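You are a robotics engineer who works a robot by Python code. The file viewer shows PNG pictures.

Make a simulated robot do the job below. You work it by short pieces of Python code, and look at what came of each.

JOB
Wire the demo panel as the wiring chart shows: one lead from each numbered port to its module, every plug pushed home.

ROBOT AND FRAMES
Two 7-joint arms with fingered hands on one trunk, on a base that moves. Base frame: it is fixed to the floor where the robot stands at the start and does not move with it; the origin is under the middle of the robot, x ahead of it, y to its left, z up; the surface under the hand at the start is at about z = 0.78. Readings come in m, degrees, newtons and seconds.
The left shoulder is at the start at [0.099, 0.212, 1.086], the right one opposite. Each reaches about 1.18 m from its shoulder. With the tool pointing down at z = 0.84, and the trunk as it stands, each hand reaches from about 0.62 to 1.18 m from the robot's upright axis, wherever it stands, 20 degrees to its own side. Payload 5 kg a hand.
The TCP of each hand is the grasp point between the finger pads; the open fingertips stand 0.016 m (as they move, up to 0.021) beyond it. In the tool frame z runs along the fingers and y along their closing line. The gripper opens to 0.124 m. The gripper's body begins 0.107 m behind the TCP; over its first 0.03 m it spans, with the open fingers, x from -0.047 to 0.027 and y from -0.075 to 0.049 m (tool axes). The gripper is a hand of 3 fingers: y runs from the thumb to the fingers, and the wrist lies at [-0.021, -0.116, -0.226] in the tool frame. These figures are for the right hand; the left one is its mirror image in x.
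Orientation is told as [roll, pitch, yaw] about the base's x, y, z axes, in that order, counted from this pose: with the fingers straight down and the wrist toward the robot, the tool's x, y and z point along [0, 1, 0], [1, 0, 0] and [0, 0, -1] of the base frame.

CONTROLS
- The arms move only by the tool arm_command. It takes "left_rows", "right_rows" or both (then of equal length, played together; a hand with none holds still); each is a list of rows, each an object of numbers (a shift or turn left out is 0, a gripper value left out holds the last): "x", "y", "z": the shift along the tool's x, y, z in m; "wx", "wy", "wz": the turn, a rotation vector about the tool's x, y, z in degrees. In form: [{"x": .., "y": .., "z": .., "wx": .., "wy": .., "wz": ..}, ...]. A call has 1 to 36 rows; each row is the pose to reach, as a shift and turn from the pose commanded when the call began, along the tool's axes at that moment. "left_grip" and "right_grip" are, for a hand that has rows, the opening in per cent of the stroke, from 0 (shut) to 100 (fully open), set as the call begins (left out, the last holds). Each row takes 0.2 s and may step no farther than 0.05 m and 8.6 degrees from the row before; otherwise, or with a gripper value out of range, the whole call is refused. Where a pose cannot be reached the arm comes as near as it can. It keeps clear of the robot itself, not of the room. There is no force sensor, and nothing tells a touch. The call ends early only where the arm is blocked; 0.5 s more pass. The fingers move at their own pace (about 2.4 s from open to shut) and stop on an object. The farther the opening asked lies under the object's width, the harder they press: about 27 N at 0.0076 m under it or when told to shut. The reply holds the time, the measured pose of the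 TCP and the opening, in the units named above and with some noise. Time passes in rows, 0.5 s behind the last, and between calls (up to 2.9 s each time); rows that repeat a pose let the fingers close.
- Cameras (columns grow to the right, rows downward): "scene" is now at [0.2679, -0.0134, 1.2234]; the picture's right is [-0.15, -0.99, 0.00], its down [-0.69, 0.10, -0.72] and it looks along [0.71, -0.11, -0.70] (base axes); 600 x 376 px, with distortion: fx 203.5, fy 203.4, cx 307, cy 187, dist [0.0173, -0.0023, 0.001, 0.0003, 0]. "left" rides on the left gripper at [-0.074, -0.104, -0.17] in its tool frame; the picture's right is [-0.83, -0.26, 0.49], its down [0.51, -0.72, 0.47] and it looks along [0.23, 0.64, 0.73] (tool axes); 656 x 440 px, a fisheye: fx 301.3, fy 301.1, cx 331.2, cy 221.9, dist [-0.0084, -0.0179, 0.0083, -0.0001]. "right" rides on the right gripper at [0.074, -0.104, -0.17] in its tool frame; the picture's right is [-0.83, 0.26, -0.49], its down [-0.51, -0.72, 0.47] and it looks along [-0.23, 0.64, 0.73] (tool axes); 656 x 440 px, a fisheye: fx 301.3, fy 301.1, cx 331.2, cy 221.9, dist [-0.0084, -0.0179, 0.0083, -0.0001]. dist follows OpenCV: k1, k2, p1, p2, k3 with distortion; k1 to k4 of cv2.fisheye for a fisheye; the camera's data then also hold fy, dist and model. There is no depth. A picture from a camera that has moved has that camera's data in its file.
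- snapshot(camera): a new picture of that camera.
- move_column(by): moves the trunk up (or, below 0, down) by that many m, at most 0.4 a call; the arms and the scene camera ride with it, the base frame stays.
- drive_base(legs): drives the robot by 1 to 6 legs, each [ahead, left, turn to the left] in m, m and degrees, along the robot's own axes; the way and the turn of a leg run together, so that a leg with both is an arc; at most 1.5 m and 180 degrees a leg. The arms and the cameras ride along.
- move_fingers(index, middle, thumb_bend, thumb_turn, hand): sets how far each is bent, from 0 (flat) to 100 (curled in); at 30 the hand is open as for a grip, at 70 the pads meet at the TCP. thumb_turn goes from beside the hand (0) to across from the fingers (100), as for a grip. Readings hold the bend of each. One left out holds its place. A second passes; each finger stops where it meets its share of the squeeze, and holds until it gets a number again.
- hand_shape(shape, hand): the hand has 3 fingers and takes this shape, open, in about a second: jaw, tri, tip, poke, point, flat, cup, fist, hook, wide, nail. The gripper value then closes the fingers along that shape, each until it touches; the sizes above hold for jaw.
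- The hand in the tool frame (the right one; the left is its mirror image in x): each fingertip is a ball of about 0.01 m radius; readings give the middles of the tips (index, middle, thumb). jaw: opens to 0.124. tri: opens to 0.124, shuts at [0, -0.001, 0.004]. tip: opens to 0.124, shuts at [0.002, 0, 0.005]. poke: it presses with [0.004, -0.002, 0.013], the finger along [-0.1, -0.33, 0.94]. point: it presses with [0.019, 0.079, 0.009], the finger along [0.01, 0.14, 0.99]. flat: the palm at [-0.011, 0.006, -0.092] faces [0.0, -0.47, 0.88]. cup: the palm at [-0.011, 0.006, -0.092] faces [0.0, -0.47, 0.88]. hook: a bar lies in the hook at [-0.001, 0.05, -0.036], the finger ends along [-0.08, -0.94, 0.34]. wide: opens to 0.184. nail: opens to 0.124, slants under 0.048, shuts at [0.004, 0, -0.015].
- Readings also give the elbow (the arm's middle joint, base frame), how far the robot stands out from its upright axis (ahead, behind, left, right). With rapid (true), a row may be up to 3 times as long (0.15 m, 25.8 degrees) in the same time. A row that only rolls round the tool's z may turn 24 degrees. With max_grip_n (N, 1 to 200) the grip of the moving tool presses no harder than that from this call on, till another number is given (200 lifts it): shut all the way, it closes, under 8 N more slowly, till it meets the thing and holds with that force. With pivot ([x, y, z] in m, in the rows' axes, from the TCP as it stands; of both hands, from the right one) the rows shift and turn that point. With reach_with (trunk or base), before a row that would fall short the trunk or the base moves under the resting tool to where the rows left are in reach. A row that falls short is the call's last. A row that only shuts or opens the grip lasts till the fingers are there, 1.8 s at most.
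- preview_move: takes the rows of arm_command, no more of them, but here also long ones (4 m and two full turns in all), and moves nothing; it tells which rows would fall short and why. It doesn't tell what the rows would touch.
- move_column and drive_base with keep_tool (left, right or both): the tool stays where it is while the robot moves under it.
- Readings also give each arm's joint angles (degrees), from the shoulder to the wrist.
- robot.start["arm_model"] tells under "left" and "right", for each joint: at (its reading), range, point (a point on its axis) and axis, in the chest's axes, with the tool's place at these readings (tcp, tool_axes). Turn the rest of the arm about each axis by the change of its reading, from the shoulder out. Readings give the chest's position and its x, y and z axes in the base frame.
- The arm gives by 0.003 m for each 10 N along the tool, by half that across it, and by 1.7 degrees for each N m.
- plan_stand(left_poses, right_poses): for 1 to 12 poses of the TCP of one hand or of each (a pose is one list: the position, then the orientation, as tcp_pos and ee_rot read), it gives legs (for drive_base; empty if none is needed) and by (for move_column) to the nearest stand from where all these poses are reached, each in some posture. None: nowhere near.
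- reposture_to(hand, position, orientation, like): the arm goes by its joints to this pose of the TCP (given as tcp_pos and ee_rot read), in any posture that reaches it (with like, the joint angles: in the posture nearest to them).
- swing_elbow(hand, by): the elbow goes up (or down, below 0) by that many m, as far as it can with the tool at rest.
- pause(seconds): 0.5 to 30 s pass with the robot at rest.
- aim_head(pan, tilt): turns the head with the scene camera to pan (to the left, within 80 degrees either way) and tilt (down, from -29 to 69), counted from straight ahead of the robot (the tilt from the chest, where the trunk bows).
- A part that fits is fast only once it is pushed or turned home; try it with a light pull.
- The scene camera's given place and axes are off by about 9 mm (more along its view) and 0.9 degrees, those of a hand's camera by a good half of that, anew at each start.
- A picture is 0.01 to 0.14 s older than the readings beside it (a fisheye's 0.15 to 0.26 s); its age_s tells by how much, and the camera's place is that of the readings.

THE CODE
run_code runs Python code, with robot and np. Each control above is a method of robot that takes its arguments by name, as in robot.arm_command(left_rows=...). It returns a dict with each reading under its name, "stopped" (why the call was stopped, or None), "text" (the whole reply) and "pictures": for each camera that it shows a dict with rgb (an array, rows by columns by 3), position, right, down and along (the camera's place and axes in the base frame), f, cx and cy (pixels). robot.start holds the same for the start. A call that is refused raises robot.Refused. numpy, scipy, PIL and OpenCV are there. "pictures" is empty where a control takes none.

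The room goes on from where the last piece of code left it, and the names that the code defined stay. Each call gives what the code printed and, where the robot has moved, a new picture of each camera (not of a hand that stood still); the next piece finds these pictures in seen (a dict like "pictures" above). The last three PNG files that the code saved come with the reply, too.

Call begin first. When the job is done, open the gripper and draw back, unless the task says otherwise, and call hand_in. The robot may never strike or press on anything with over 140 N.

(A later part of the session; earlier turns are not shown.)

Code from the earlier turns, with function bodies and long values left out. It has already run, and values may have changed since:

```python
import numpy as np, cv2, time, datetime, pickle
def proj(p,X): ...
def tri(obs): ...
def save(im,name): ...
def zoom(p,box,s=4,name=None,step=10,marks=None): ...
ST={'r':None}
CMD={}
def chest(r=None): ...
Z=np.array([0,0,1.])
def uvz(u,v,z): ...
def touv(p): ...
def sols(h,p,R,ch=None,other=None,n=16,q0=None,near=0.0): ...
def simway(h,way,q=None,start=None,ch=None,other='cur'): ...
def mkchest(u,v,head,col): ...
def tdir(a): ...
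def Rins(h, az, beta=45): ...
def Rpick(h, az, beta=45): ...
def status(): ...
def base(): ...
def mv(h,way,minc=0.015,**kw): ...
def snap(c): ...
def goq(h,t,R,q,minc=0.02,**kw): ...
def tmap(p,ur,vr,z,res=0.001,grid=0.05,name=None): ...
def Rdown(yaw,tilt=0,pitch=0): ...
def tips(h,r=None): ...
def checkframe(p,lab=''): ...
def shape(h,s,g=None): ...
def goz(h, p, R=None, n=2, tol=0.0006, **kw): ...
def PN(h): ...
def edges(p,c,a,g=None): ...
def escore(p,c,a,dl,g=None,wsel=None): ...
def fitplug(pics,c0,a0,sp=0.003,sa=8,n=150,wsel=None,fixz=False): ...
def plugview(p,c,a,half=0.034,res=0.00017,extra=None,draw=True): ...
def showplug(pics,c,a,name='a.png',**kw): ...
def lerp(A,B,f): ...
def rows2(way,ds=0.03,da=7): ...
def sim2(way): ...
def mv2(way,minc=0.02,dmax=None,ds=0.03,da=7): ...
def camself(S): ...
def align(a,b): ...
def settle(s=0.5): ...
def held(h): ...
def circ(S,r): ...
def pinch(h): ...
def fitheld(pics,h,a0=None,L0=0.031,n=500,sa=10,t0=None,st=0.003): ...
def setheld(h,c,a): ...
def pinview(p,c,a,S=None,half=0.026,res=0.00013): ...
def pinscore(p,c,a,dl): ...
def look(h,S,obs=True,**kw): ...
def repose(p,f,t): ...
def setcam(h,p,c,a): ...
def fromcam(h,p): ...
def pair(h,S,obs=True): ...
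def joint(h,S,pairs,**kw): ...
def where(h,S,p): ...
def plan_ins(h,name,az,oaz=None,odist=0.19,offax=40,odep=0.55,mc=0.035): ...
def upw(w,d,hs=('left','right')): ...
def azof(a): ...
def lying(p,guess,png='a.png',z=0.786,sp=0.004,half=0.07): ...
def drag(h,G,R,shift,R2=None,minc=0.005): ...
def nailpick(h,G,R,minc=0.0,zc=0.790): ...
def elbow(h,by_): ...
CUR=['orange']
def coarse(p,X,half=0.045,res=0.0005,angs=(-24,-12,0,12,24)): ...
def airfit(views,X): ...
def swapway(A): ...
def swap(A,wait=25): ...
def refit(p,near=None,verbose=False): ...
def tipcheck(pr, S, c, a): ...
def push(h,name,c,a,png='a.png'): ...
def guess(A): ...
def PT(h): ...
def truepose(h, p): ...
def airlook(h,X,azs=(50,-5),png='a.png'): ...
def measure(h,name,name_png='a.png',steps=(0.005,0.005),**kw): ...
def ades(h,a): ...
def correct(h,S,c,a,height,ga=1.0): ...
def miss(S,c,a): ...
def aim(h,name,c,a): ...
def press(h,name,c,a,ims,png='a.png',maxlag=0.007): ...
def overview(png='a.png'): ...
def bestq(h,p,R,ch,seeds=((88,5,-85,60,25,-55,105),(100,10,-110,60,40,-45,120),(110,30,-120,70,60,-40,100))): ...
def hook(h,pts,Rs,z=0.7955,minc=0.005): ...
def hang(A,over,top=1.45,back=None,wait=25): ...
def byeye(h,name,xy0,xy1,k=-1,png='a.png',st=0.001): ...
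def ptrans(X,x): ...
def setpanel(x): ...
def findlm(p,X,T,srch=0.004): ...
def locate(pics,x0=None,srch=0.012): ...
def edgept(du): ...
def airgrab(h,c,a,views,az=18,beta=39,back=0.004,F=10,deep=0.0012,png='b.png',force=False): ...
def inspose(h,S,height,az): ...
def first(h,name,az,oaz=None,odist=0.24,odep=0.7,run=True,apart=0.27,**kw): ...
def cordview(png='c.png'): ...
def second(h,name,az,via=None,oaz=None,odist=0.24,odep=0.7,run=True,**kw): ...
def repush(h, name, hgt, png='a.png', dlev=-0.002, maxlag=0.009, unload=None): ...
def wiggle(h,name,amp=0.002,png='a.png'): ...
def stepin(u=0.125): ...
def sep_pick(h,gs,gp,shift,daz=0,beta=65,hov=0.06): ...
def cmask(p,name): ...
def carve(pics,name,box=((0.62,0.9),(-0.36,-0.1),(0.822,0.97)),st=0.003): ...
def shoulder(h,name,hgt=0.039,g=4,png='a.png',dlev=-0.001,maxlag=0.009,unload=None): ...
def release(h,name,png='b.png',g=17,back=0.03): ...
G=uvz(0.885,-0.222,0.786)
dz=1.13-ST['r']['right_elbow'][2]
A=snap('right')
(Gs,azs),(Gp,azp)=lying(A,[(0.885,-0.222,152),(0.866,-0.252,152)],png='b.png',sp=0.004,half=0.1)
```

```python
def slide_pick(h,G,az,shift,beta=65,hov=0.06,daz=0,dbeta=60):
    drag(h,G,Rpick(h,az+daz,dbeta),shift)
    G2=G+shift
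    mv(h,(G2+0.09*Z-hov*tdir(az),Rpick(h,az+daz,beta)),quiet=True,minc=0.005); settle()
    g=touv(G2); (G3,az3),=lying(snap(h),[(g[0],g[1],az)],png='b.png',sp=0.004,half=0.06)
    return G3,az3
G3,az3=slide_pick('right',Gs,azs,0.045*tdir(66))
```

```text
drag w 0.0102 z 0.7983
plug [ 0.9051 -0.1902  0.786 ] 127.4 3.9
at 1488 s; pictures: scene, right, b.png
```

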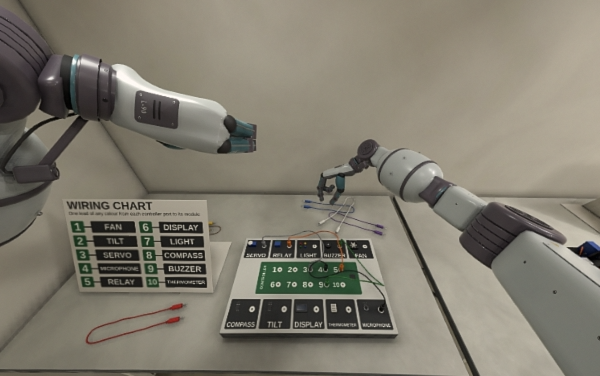

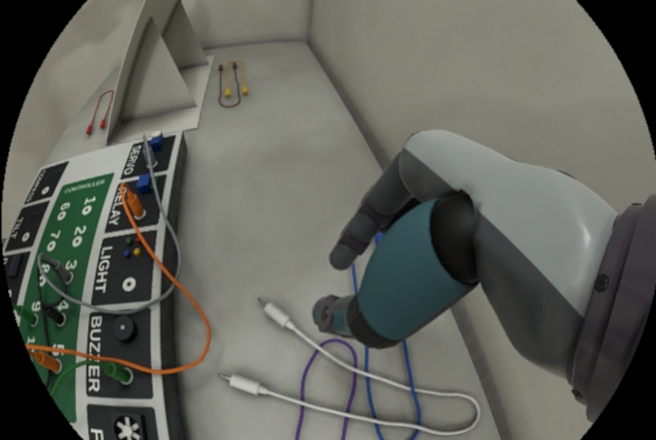

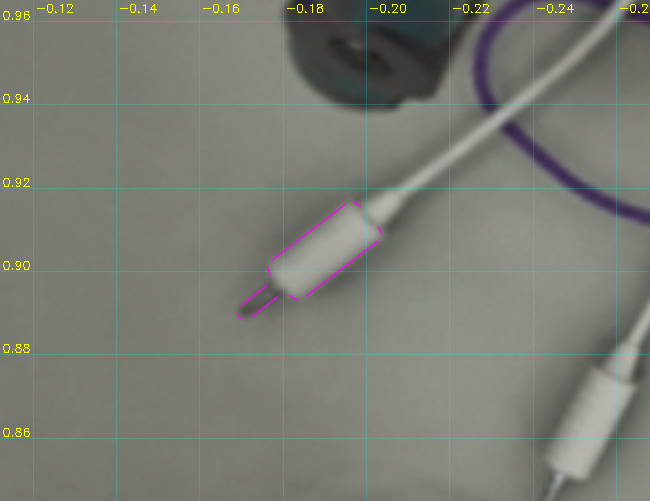

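```python
def pick(h,G,az,beta=65):
    nailpick(h,G,Rpick(h,az,beta))
    save(zoom(snap(h),(280,220,400,320) if h=='right' else (256,220,376,320),3,step=0),'b.png')
    f=np.array(ST['r'][h+'_fingertips']); assert f[0,1]-f[2,1]>0.022, 'empty pinch'
pick('right',G3,az3)
```

```text
tips [[0.9222, -0.1756, 0.7895], [0.89, -0.2029, 0.7919]]
pick w 0.0063 0.0054 [[0.0058, 0.0113, -0.0138], [0.0037, -0.0159, -0.0174]]
at 1498 s; pictures: scene, right, b.png
```

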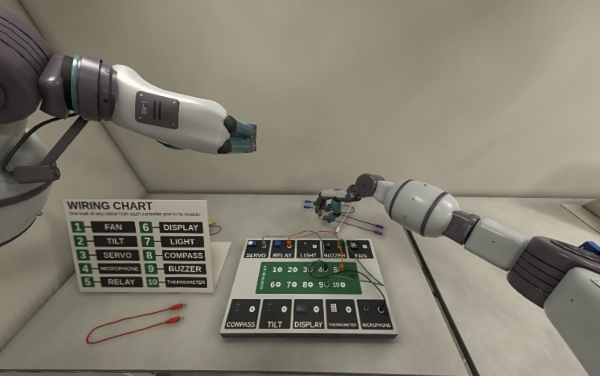

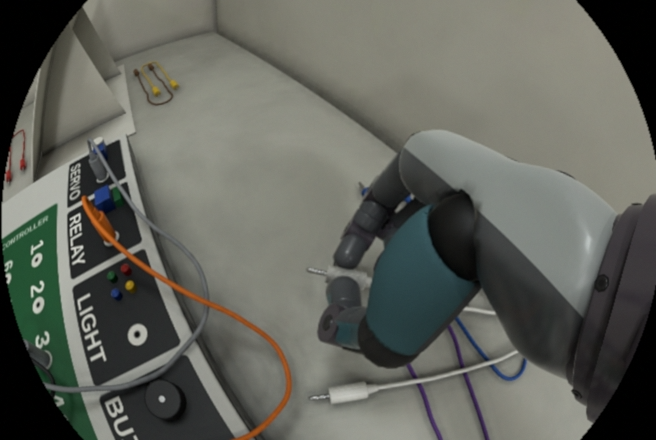

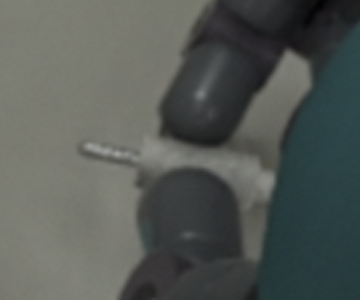

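```python
X=hang('right',(0.91,-0.19),back=-0.04)
print(ST['r']['right_fingertips'][::2])
c,a,views=airlook('left',X)
```

```text
base [-0.041 -0.116 -0.1  ]
[[0.0064, 0.0097, -0.0126], [0.0037, -0.0159, -0.0174]]
hang [ 0.7099 -0.1254  0.9926] [ 0.045 -0.046 -0.998] 4.63 coarse [1.1, 0.9] [array([ 0.5, -0.2]), array([-0.6, -0.1])] moved [ -2.   1. -12.]
at 1551 s; pictures: scene, right, left, a.png
```

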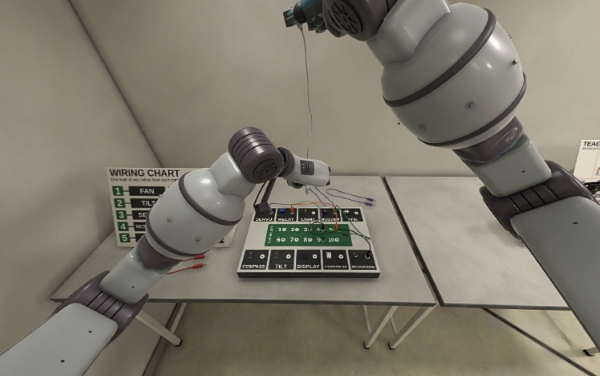

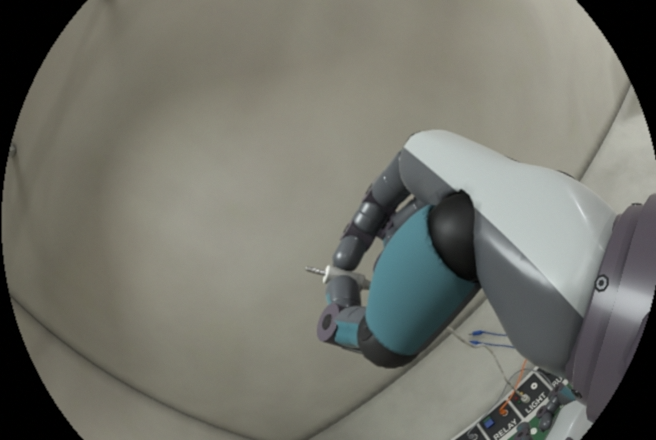

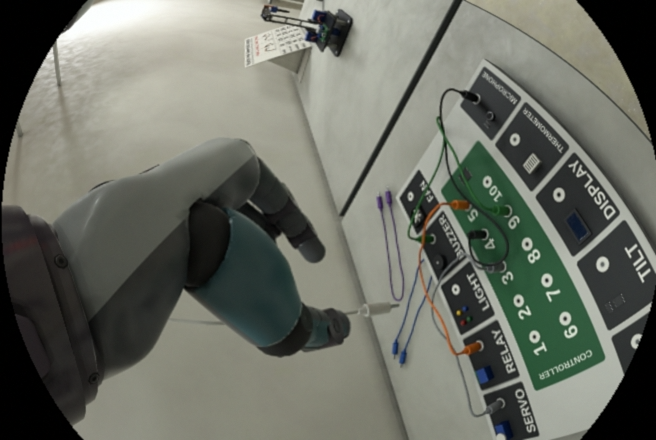

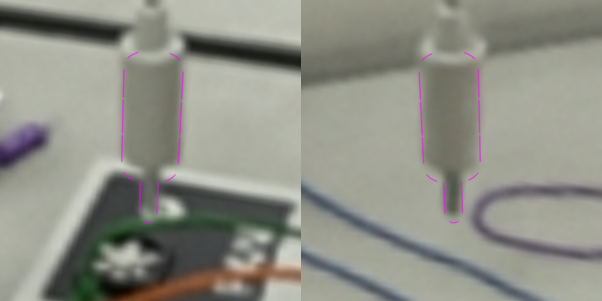

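```python
airgrab('left',c+0.0005*Z,a,views)
f=np.array(ST['r']['left_fingertips']); assert f[0,1]-f[2,1]>0.022
X=swap('right')
c,a,views=airlook('right',X)
```

```text
grab left beta 39 seen off [-0.2 -0.5  0.9] err [ 0.1 -0.4 -0.5] [[-0.0039, 0.0109, 0.005], [-0.0002, -0.0158, 0.0031]]
mv2 [ 0.74  -0.109  1.409] [ 102.   18.  -30.   67.  118. -103. -118.] [ 0.73  -0.142  1.012] [  65.   32.  -36.   95.   96.  -67. -115.]
widths 0.0022 0.0036
guess [ 0.729 -0.127  1.008] [ 0.695 -0.113  1.019] 0.5
hang [ 0.7303 -0.099   0.992 ] [ 0.221  0.047 -0.974] 0.92 coarse [0.6, 0.2] [array([13.6,  4.1]), array([-14.3,   3.3])] moved [  1.  28. -16.]
at 1609 s; pictures: scene, right, left, b.png, a.png
```

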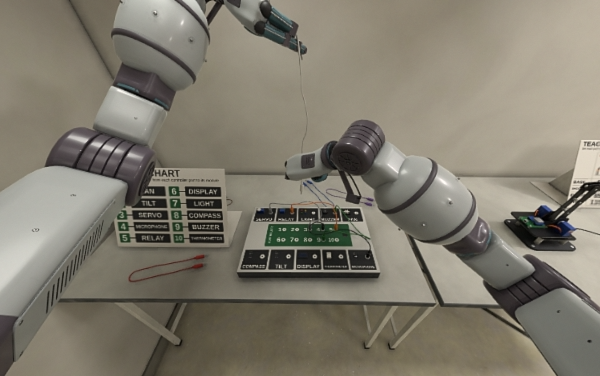

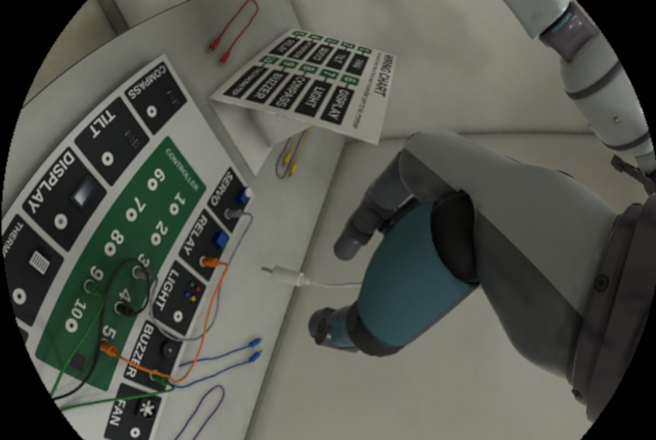

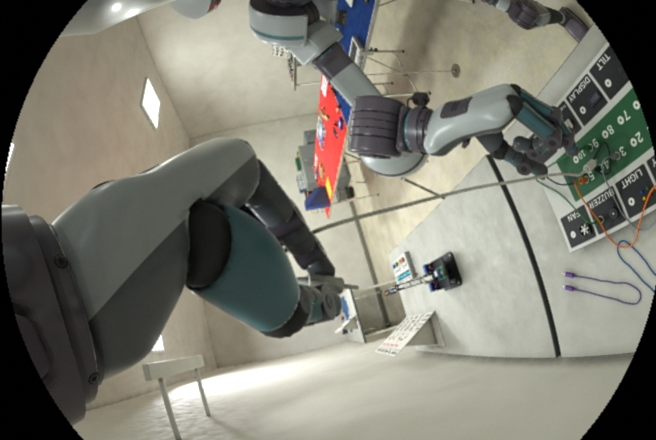

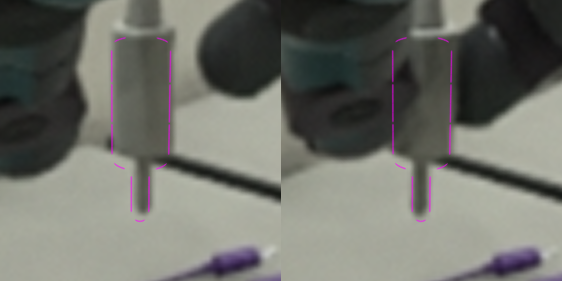

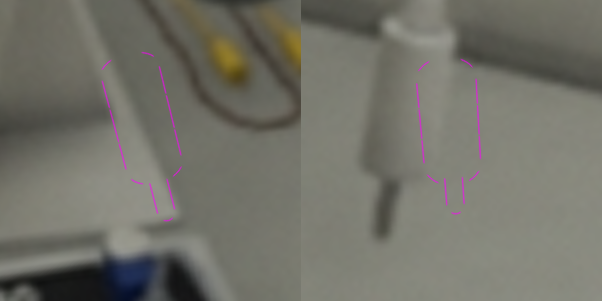

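```python
ims=[zoom(p,(200,180,380,380),3,step=20) for p in views]
save(np.hstack(ims),'a.png')
print([proj(p,X).round() for p in views])
```

```text
[array([289., 309.]), array([287., 310.])]
at 1609 s; pictures: a.png
```

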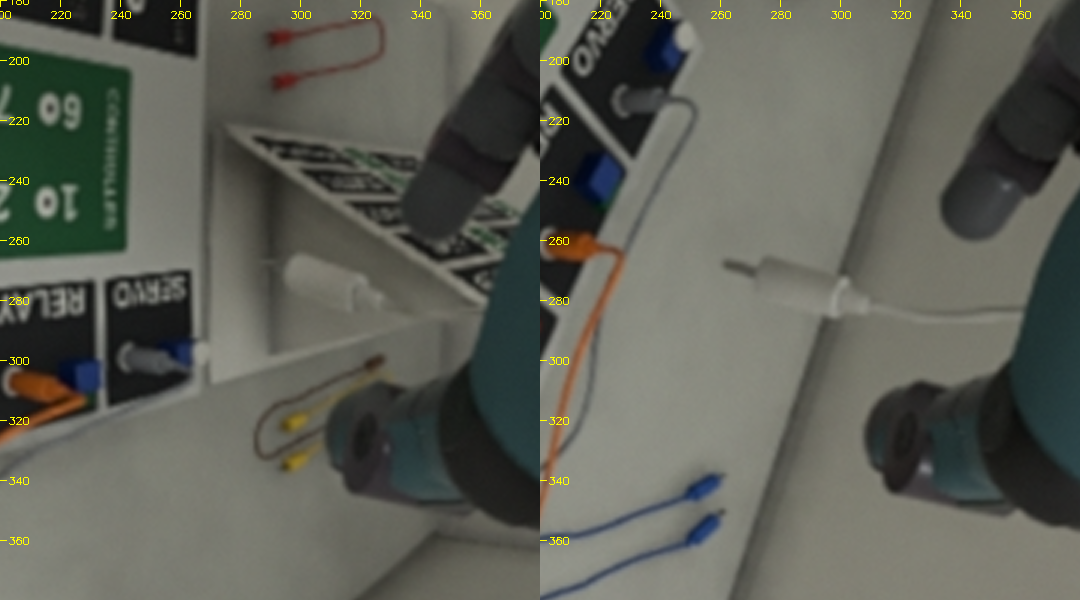

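```python
def eyefit(views,xy0,xy1,png='a.png'):
    Y,e=tri([(views[0],np.array(xy0,float)),(views[1],np.array(xy1,float))])
    c,a,s=fitplug(views,Y,-Z,sp=0.0012,sa=8,n=200); print(touv(Y).round(4),e,touv(c).round(4),touv(a).round(3),round(s,2))
    showplug(views,c,a,name=png,half=0.03,res=0.0002); return c,a
c,a=eyefit(views,(307.7,274.3),(285.7,275.3))
```

```text
[ 0.6961 -0.1071  1.0173] [array([-0.6, -0.3]), array([ 0.8, -0.1])] [ 0.6953 -0.1076  1.0185] [-0.24   0.09  -0.967] 2.58
at 1609 s; pictures: a.png
```

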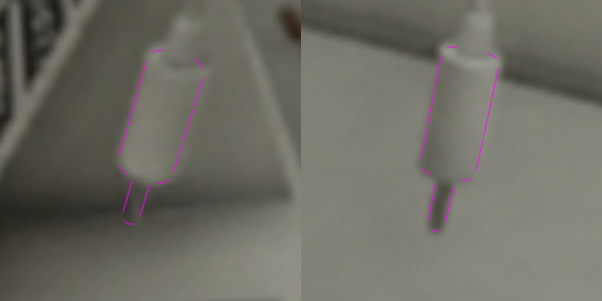

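```python
airgrab('right',c,a,views,az=18)
f=np.array(ST['r']['right_fingertips']); assert f[0,1]-f[2,1]>0.022
w=first('right','2',10,run=False)
for x in w: print({k:touv(v[0]).round(3).tolist() for k,v in x.items()})
```

```text
grab right beta 45 seen off [-0.3 -0.4 -1.3] err [-0.1 -0.5  0.3] [[0.0031, 0.0139, 0.0047], [0.0001, -0.0132, 0.003]]
ins [ 55.  32. -46. 106.  62. -45. -68.] 0.0 {'table': (0.093, 'cam'), 'panel': (0.038, 'bulge2'), 'camself': (0.061, 'cam')}
view left cost 0.001 dist 0.241 dir [ 0.47 -0.67 -0.57] incam [ 0.64 -0.    0.77] clear 0.035 [ 54.  45. -42. 105.  72. -20. -55.]
obs tcp [ 0.752 -0.023  0.975]
{'clear': 0.015, 'what': 'left camself:cam row 3', 'ikerr': 0.0002, 'jm': {'left': 15, 'right': 32}, 'dmax': 0.358, 'ql': [46.0, 36.0, -28.0, 105.0, 71.0, -31.0, -64.0], 'qr': [55.0, 32.0, -47.0, 106.0, 62.0, -45.0, -68.0]}
{'left': [0.72, 0.02, 1.22], 'right': [0.72, -0.24, 1.08]}
{'left': [0.764, 0.106, 1.08], 'right': [0.764, -0.214, 1.06]}
{'right': [0.676, -0.086, 0.995], 'left': [0.752, 0.027, 1.065]}
{'right': [0.676, -0.086, 0.885], 'left': [0.752, -0.023, 0.975]}
at 1616 s; pictures: scene, right, b.png
```

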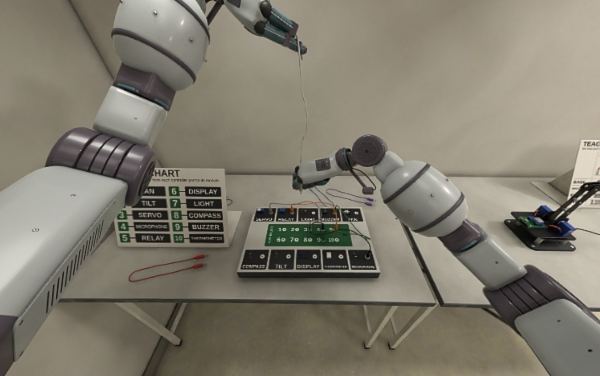

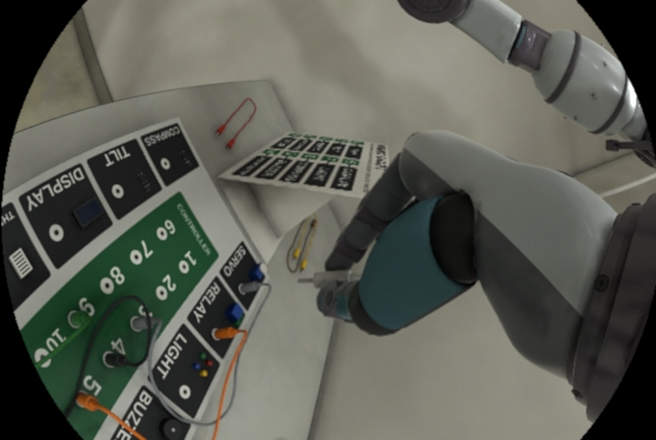

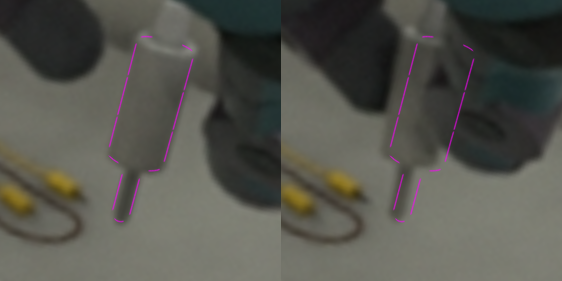

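```python
w=first('right','2',0,run=False)
mv2(w[:3],dmax=0.42,minc=0.008)
cordview('a.png')
```

```text
ins [ 53.  31. -47. 109.  45. -45. -50.] 0.0001 {'table': (0.089, 'bulge1'), 'panel': (0.043, 'cam'), 'camself': (0.065, 'cam')}
view left cost 0.001 dist 0.241 dir [ 0.35 -0.73 -0.58] incam [ 0.64 -0.03  0.77] clear 0.035 [ 56.  42. -40.  98.  84. -26. -59.]
obs tcp [ 0.778 -0.009  0.951]
{'clear': 0.015, 'what': 'left camself:cam row 3', 'ikerr': 0.0002, 'jm': {'left': 15, 'right': 29}, 'dmax': 0.358, 'ql': [50.0, 35.0, -28.0, 98.0, 79.0, -35.0, -62.0], 'qr': [53.0, 31.0, -47.0, 109.0, 45.0, -44.0, -49.0]}
mv2 [0.777 0.04  1.04 ] [ 54.  41. -26. 102.  82. -40. -56.] [ 0.675 -0.089  0.997] [ 60.  31. -44. 116.  48. -55. -44.]
at 1622 s; pictures: scene, right, left, a.png
```

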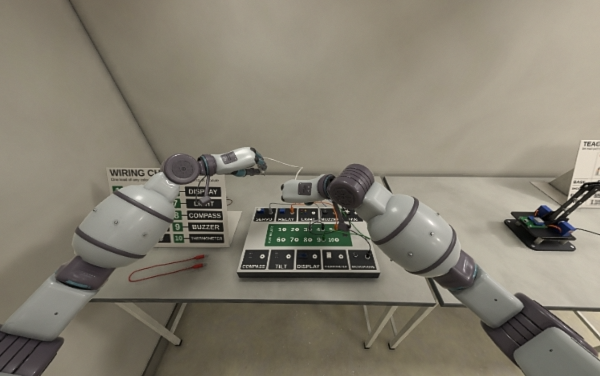

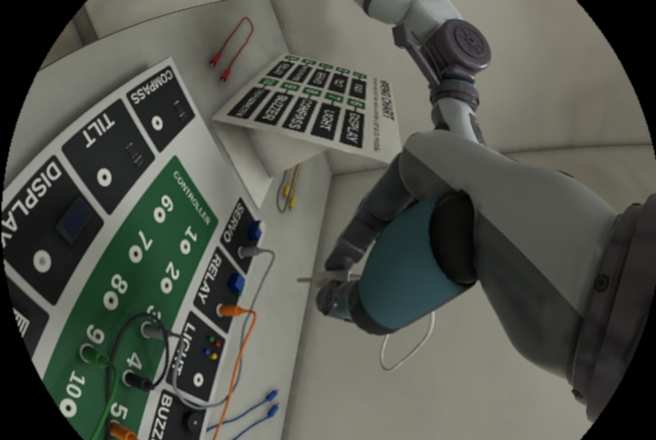

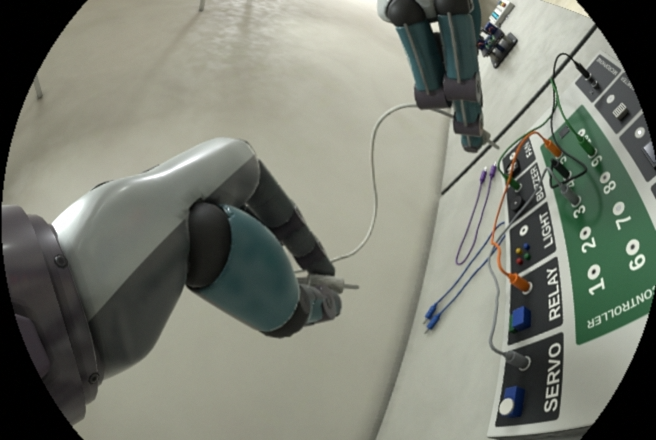

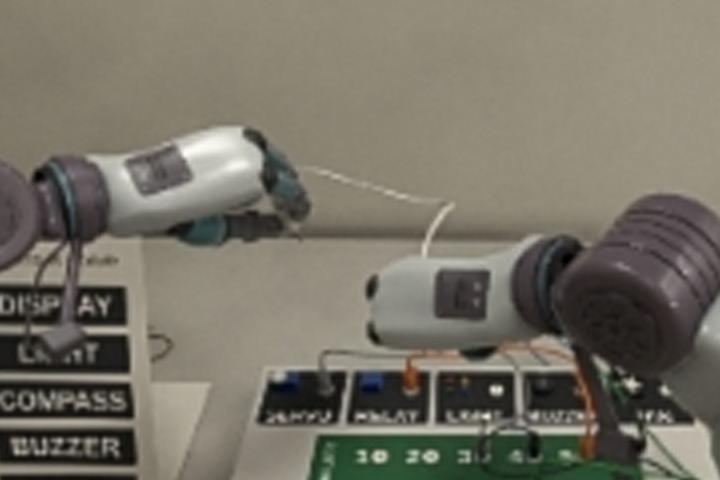

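```python
mv2(w[3:],dmax=0.42,minc=0.008)
c,a=measure('right','2')
```

```text
mv2 [ 0.776 -0.009  0.95 ] [ 50.  36. -29.  98.  79. -34. -61.] [ 0.676 -0.09   0.887] [ 53.  31. -47. 110.  45. -45. -50.]
pin [-1.4  1.3 23.1] axis [-0.021  0.034 -0.999] s 2.8 [-0.1  0.3  0.8  0.6 -0.5] a_tool [ 0.69 -0.12  0.71]
[[0.0031, 0.0139, 0.0047], [-0.0002, -0.0127, 0.0042]] 0.007
at 1628 s; pictures: scene, right, left, a.png
```

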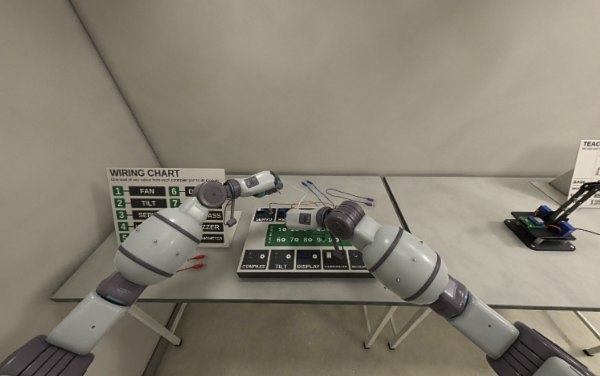

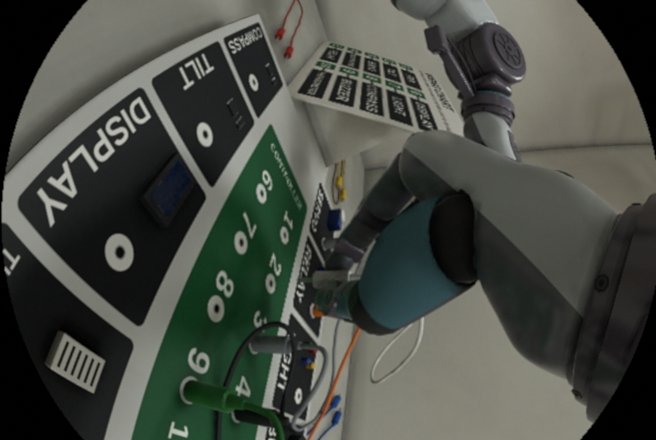

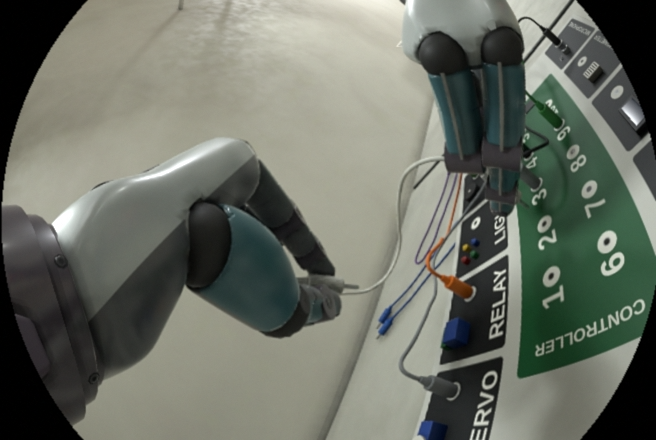

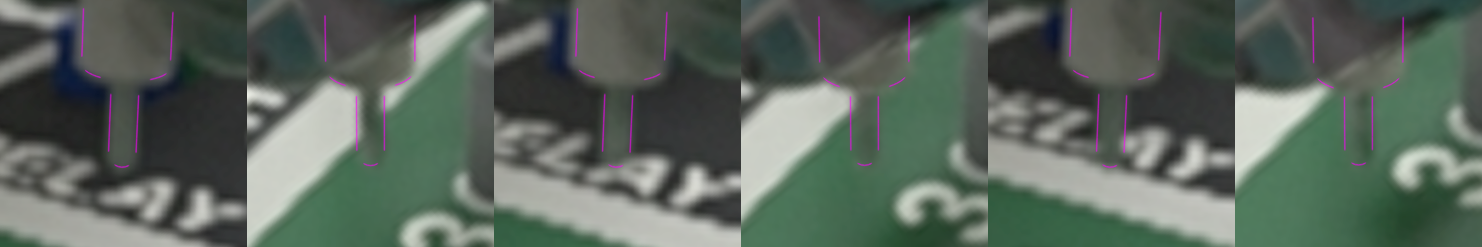

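```python
push('right','2',c,a)
```

```text
tip [-0.2 -0.1  0.5] seen [(-0.1, 0.4), (-0.3, 0.32)] fix [-0.1 -0.2] axis [-0.02  0.01 -1.  ]
[([-0.8, -0.4, -4.0], 0.5, 0.0002), ([-0.3, -0.2, -7.6], 1.9, 0.0002), ([-0.5, 0.7, -10.2], 4.3, -0.0026), ([-0.2, 0.6, -14.8], 3.6, -0.0009), ([-0.4, 0.0, -15.4], 6.1, -0.0009), ([-0.7, 0.1, -15.6], 7.9, -0.0009)] 0.0063
at 1641 s; pictures: scene, right, a.png
```

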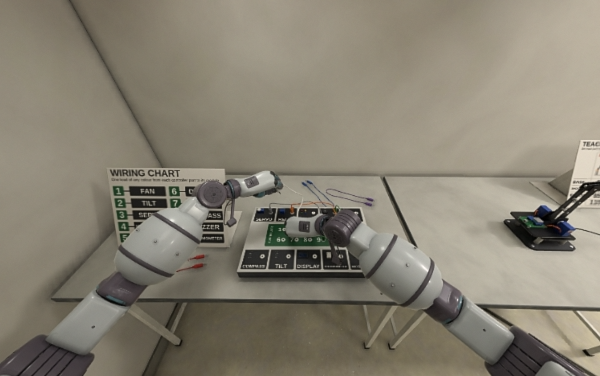

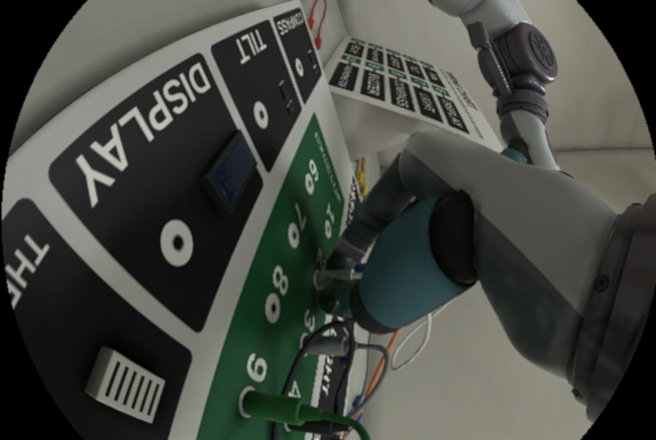

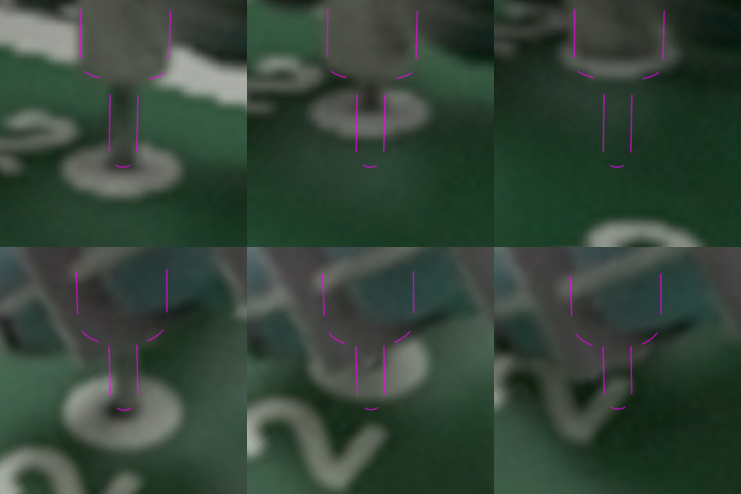

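```python
release('right','2')
w=second('left','TILT',0,run=False)
for x in w: print({k:touv(v[0]).round(3).tolist() for k,v in x.items()})
```

```text
seat 2 [ 0.2  0.5 12.7] [ 0.045 -0.008 -0.999] 2.9
ins [ 39.  44. -39. 126.  48. -46. -48.] 0.0002 {'table': (0.108, 'cam'), 'panel': (0.06, 'thumbb'), 'camself': (0.065, 'cam')}
view right cost 0.001 dist 0.241 dir [ 0.34  0.75 -0.57] incam [-0.65  0.01  0.76] clear 0.035 [ 50.  41. -44. 116.  68. -24. -55.]
obs tcp [ 0.644 -0.108  0.976]
{'clear': 0.05, 'what': 'right camself:cam row 10', 'ikerr': 0.0, 'jm': {'left': 14, 'right': 16}, 'dmax': 0.251, 'ql': [39.0, 44.0, -38.0, 126.0, 48.0, -46.0, -48.0], 'qr': [45.0, 37.0, -37.0, 116.0, 69.0, -30.0, -60.0]}
{'right': [0.616, -0.153, 1.08]}
{'left': [0.558, -0.061, 0.956]}
{'left': [0.558, -0.061, 0.886]}
{'right': [0.644, -0.108, 1.08]}
{'left': [0.558, -0.061, 0.886], 'right': [0.644, -0.108, 0.976]}
at 1647 s; pictures: scene, right, b.png
```

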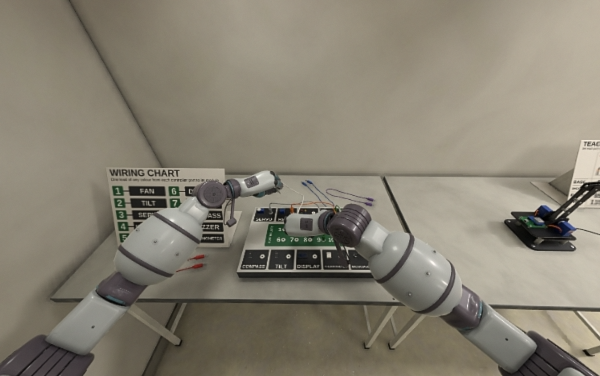

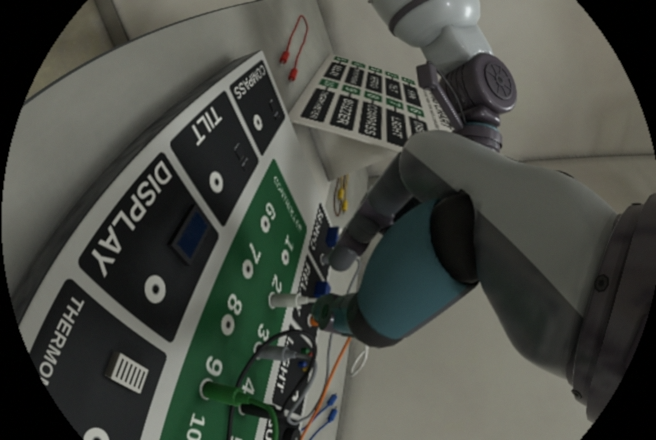

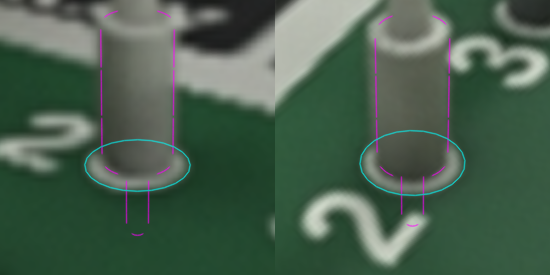

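```python
mv2(w[:3],minc=0.01,ds=0.025)
cordview('a.png')
```

```text
mv2 [ 0.557 -0.062  0.886] [ 39.  44. -38. 126.  48. -46. -48.] [ 0.618 -0.156  1.082] [ 62.  40. -38. 128.  55. -63. -40.]
at 1652 s; pictures: scene, right, left, a.png
```

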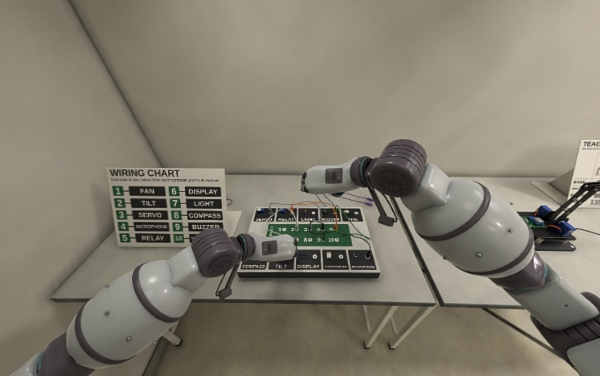

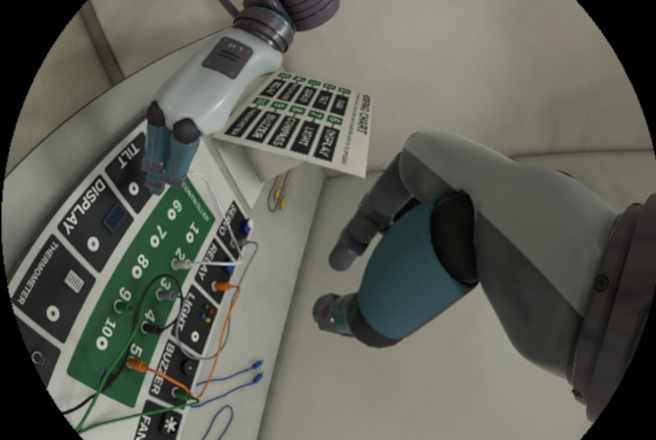

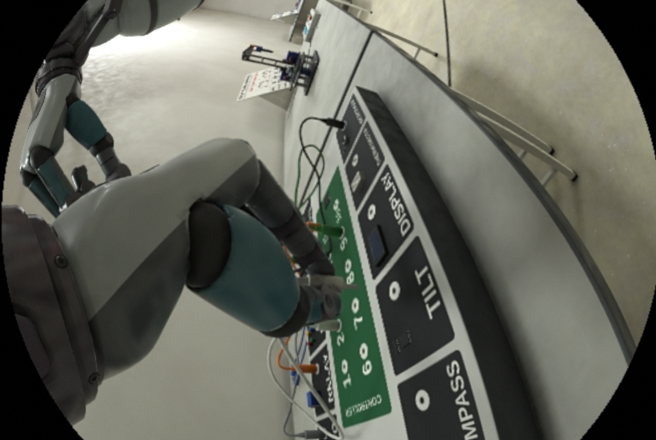

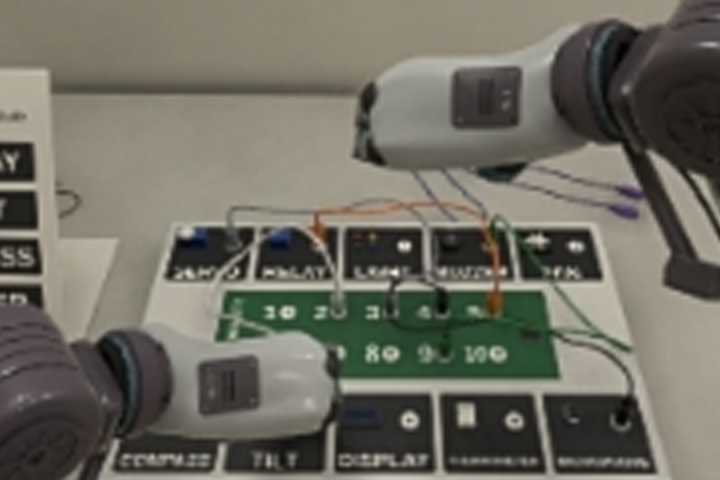

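```python
mv2(w[3:],minc=0.01,ds=0.025)
c,a=measure('left','TILT')
```

```text
mv2 [ 0.557 -0.062  0.887] [ 39.  44. -38. 126.  48. -46. -48.] [ 0.644 -0.109  0.977] [ 46.  37. -37. 116.  70. -30. -61.]
pin [-4.3  1.7 22.1] axis [-0.083 -0.002 -0.997] s 2.4 [-0.5  0.  -0.8 -0.4 -1.2] a_tool [-0.68 -0.16  0.71]
[[-0.0034, 0.011, 0.0062], [0.0007, -0.0149, 0.004]] 0.0036
at 1657 s; pictures: scene, right, left, a.png
```

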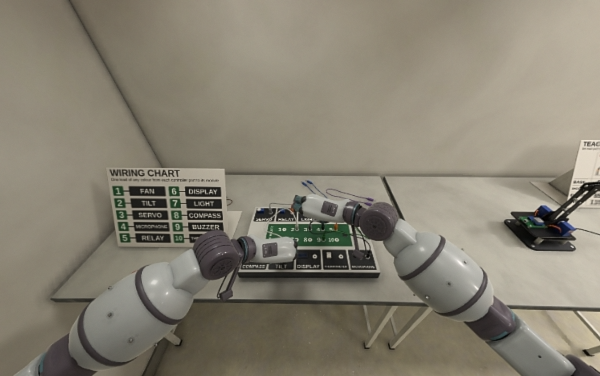

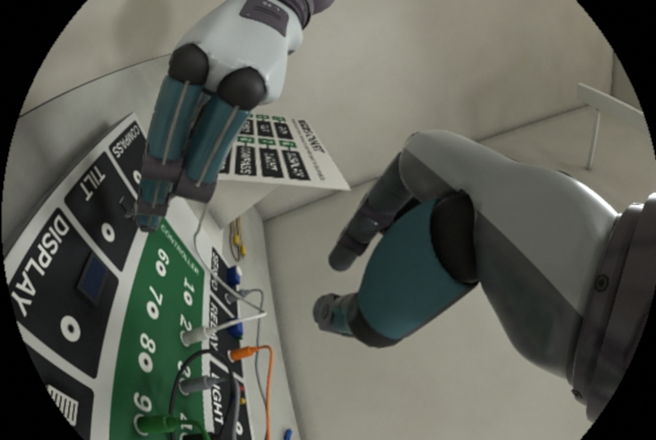

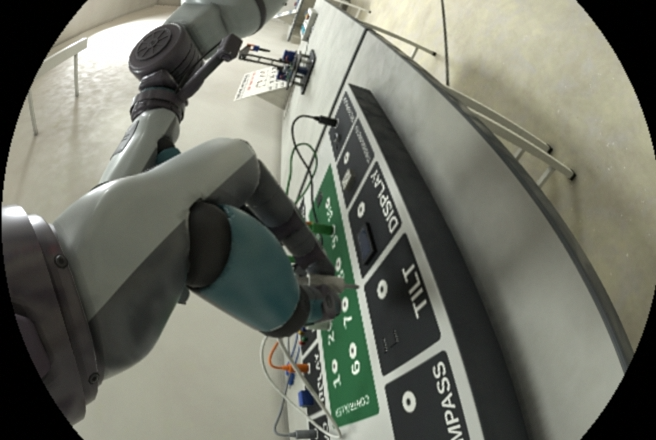

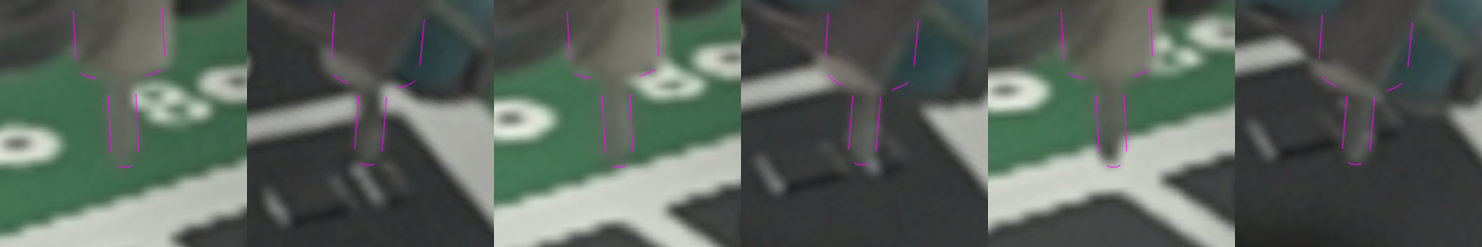

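```python
push('left','TILT',c,a)
```

```text
tip [ 0.3 -0.5  0.5] seen [(0.5, 0.59), (-0.9, 0.17)] fix [0.6 0.4] axis [-0.01 -0.   -1.  ]
tip [-0.  -0.2  0.4] seen [(-0.2, 0.55), (0.1, 0.15)] fix [-0.1  0.1] axis [ 0.01  0.01 -1.  ]
[([-0.6, -0.0, -3.4], 1.2, 0.0007), ([0.1, 0.2, -8.0], 1.6, 0.0011), ([0.7, -0.2, -9.9], 4.7, 0.0027), ([0.7, 0.1, -12.0], 6.6, 0.0032), ([0.9, 0.0, -16.1], 5.5, 0.0032), ([0.8, -0.0, -16.4], 7.2, 0.0032)] 0.0027
at 1670 s; pictures: scene, left, a.png
```

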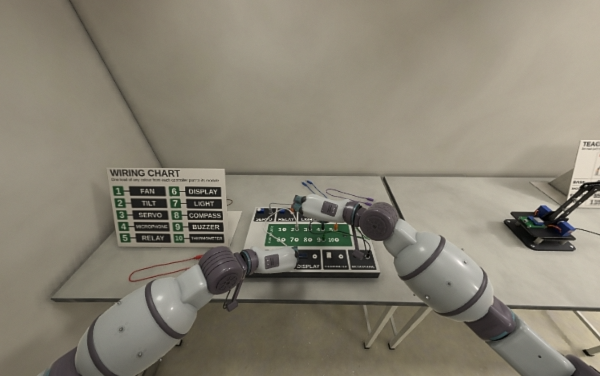

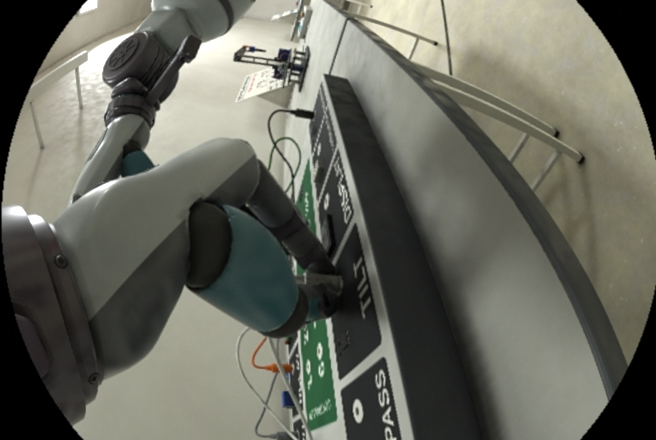

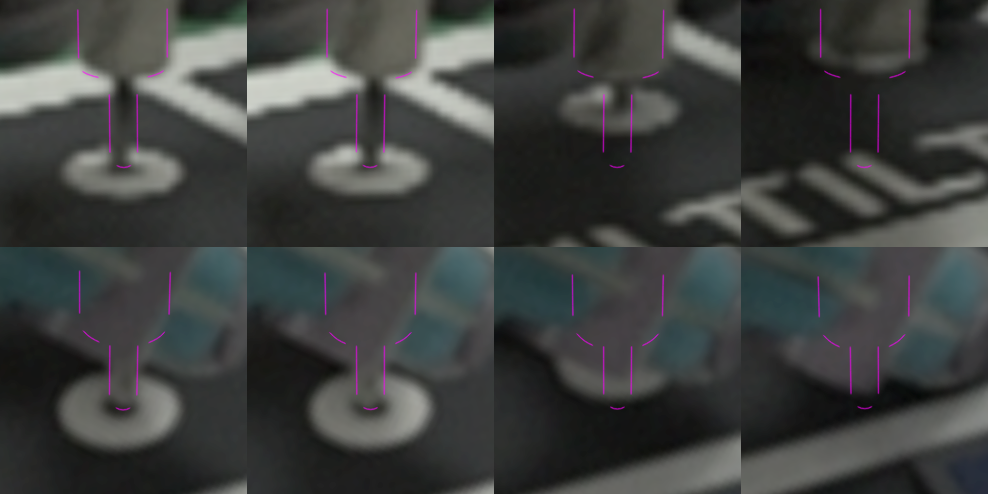

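```python
release('left','TILT')
overview('a.png')
```

```text
seat TILT [-0.8 -0.7 10.5] [-0.063 -0.007 -0.998] 4.2
Traceback (most recent call last):
  File "code151", line 2, in <module>
    overview('a.png')
    ~~~~~~~~^^^^^^^^^
  File "code77", line 4, in overview
    mv2([dict(right=(CMD['right'][0]+uvz(-0.03,-0.04,0.14),CMD['right'][1]),left=(CMD['left'][0]+uvz(-0.05,0.0,0.12),CMD['left'][1])),
    ~~~^^^^^^^^^^^^^^^^^^^^^^^^^^^^^^^^^^^^^^^^^^^^^^^^^^^^^^^^^^^^^^^^^^^^^^^^^^^^^^^^^^^^^^^^^^^^^^^^^^^^^^^^^^^^^^^^^^^^^^^^^^^^^^^
Halt: {'clear': 0.026, 'what': 'right camself:cam row 13', 'ikerr': 0.019, 'jm': {'left': 1, 'right': 17}, 'dmax': 0.321, 'ql': [71.0, 53.0, -28.0, 125.0, 89.0, -69.0, -63.0], 'qr': [78.0, 42.0, -41.0, 102.0, 85.0, -74.0, -65.0]}
at 1676 s; pictures: scene, left, b.png
```

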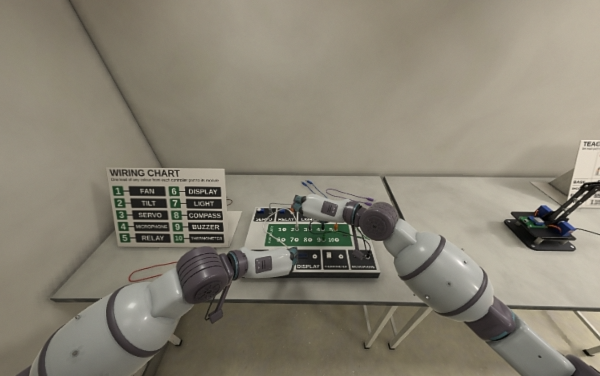

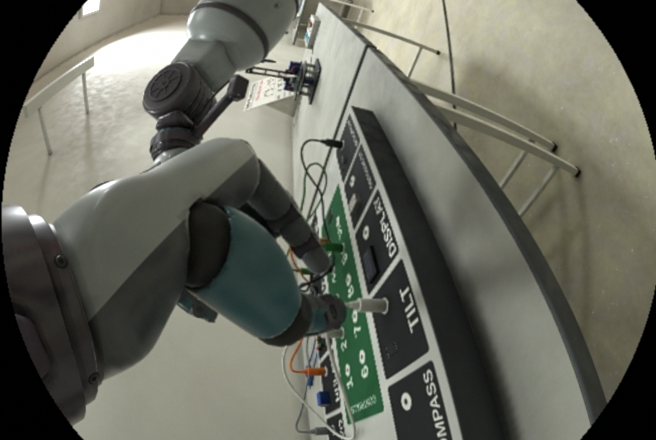

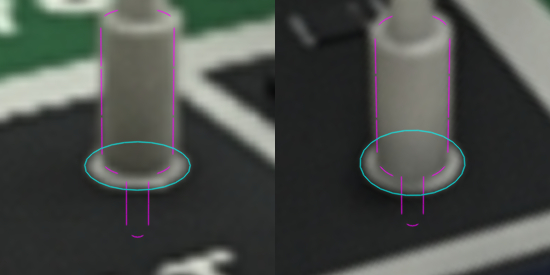

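```python
def overview(png='a.png',dl=(0,0.02,0.12),dr=(-0.03,-0.04,0.12)):
    mv2([dict(right=(CMD['right'][0]+uvz(*dr),CMD['right'][1]),left=(CMD['left'][0]+uvz(*dl),CMD['left'][1])),
     dict(left=(uvz(0.6,0.03,1.2),Rins('left',-15,45)),right=(uvz(0.72,-0.25,1.1),Rins('right',10,30)))],minc=0.012)
    settle(); tmap(refit(snap('right')),(0.45,1.1),(-0.5,0.25),0.82,0.001,grid=0,name=png)
overview('a.png')
```

```text
mv2 [0.598 0.03  1.2  ] [ 70.  53. -27. 125.  88. -70. -62.] [ 0.72  -0.253  1.101] [ 78.  42. -41. 102.  86. -75. -65.]
at 1680 s; pictures: scene, right, left, a.png
```

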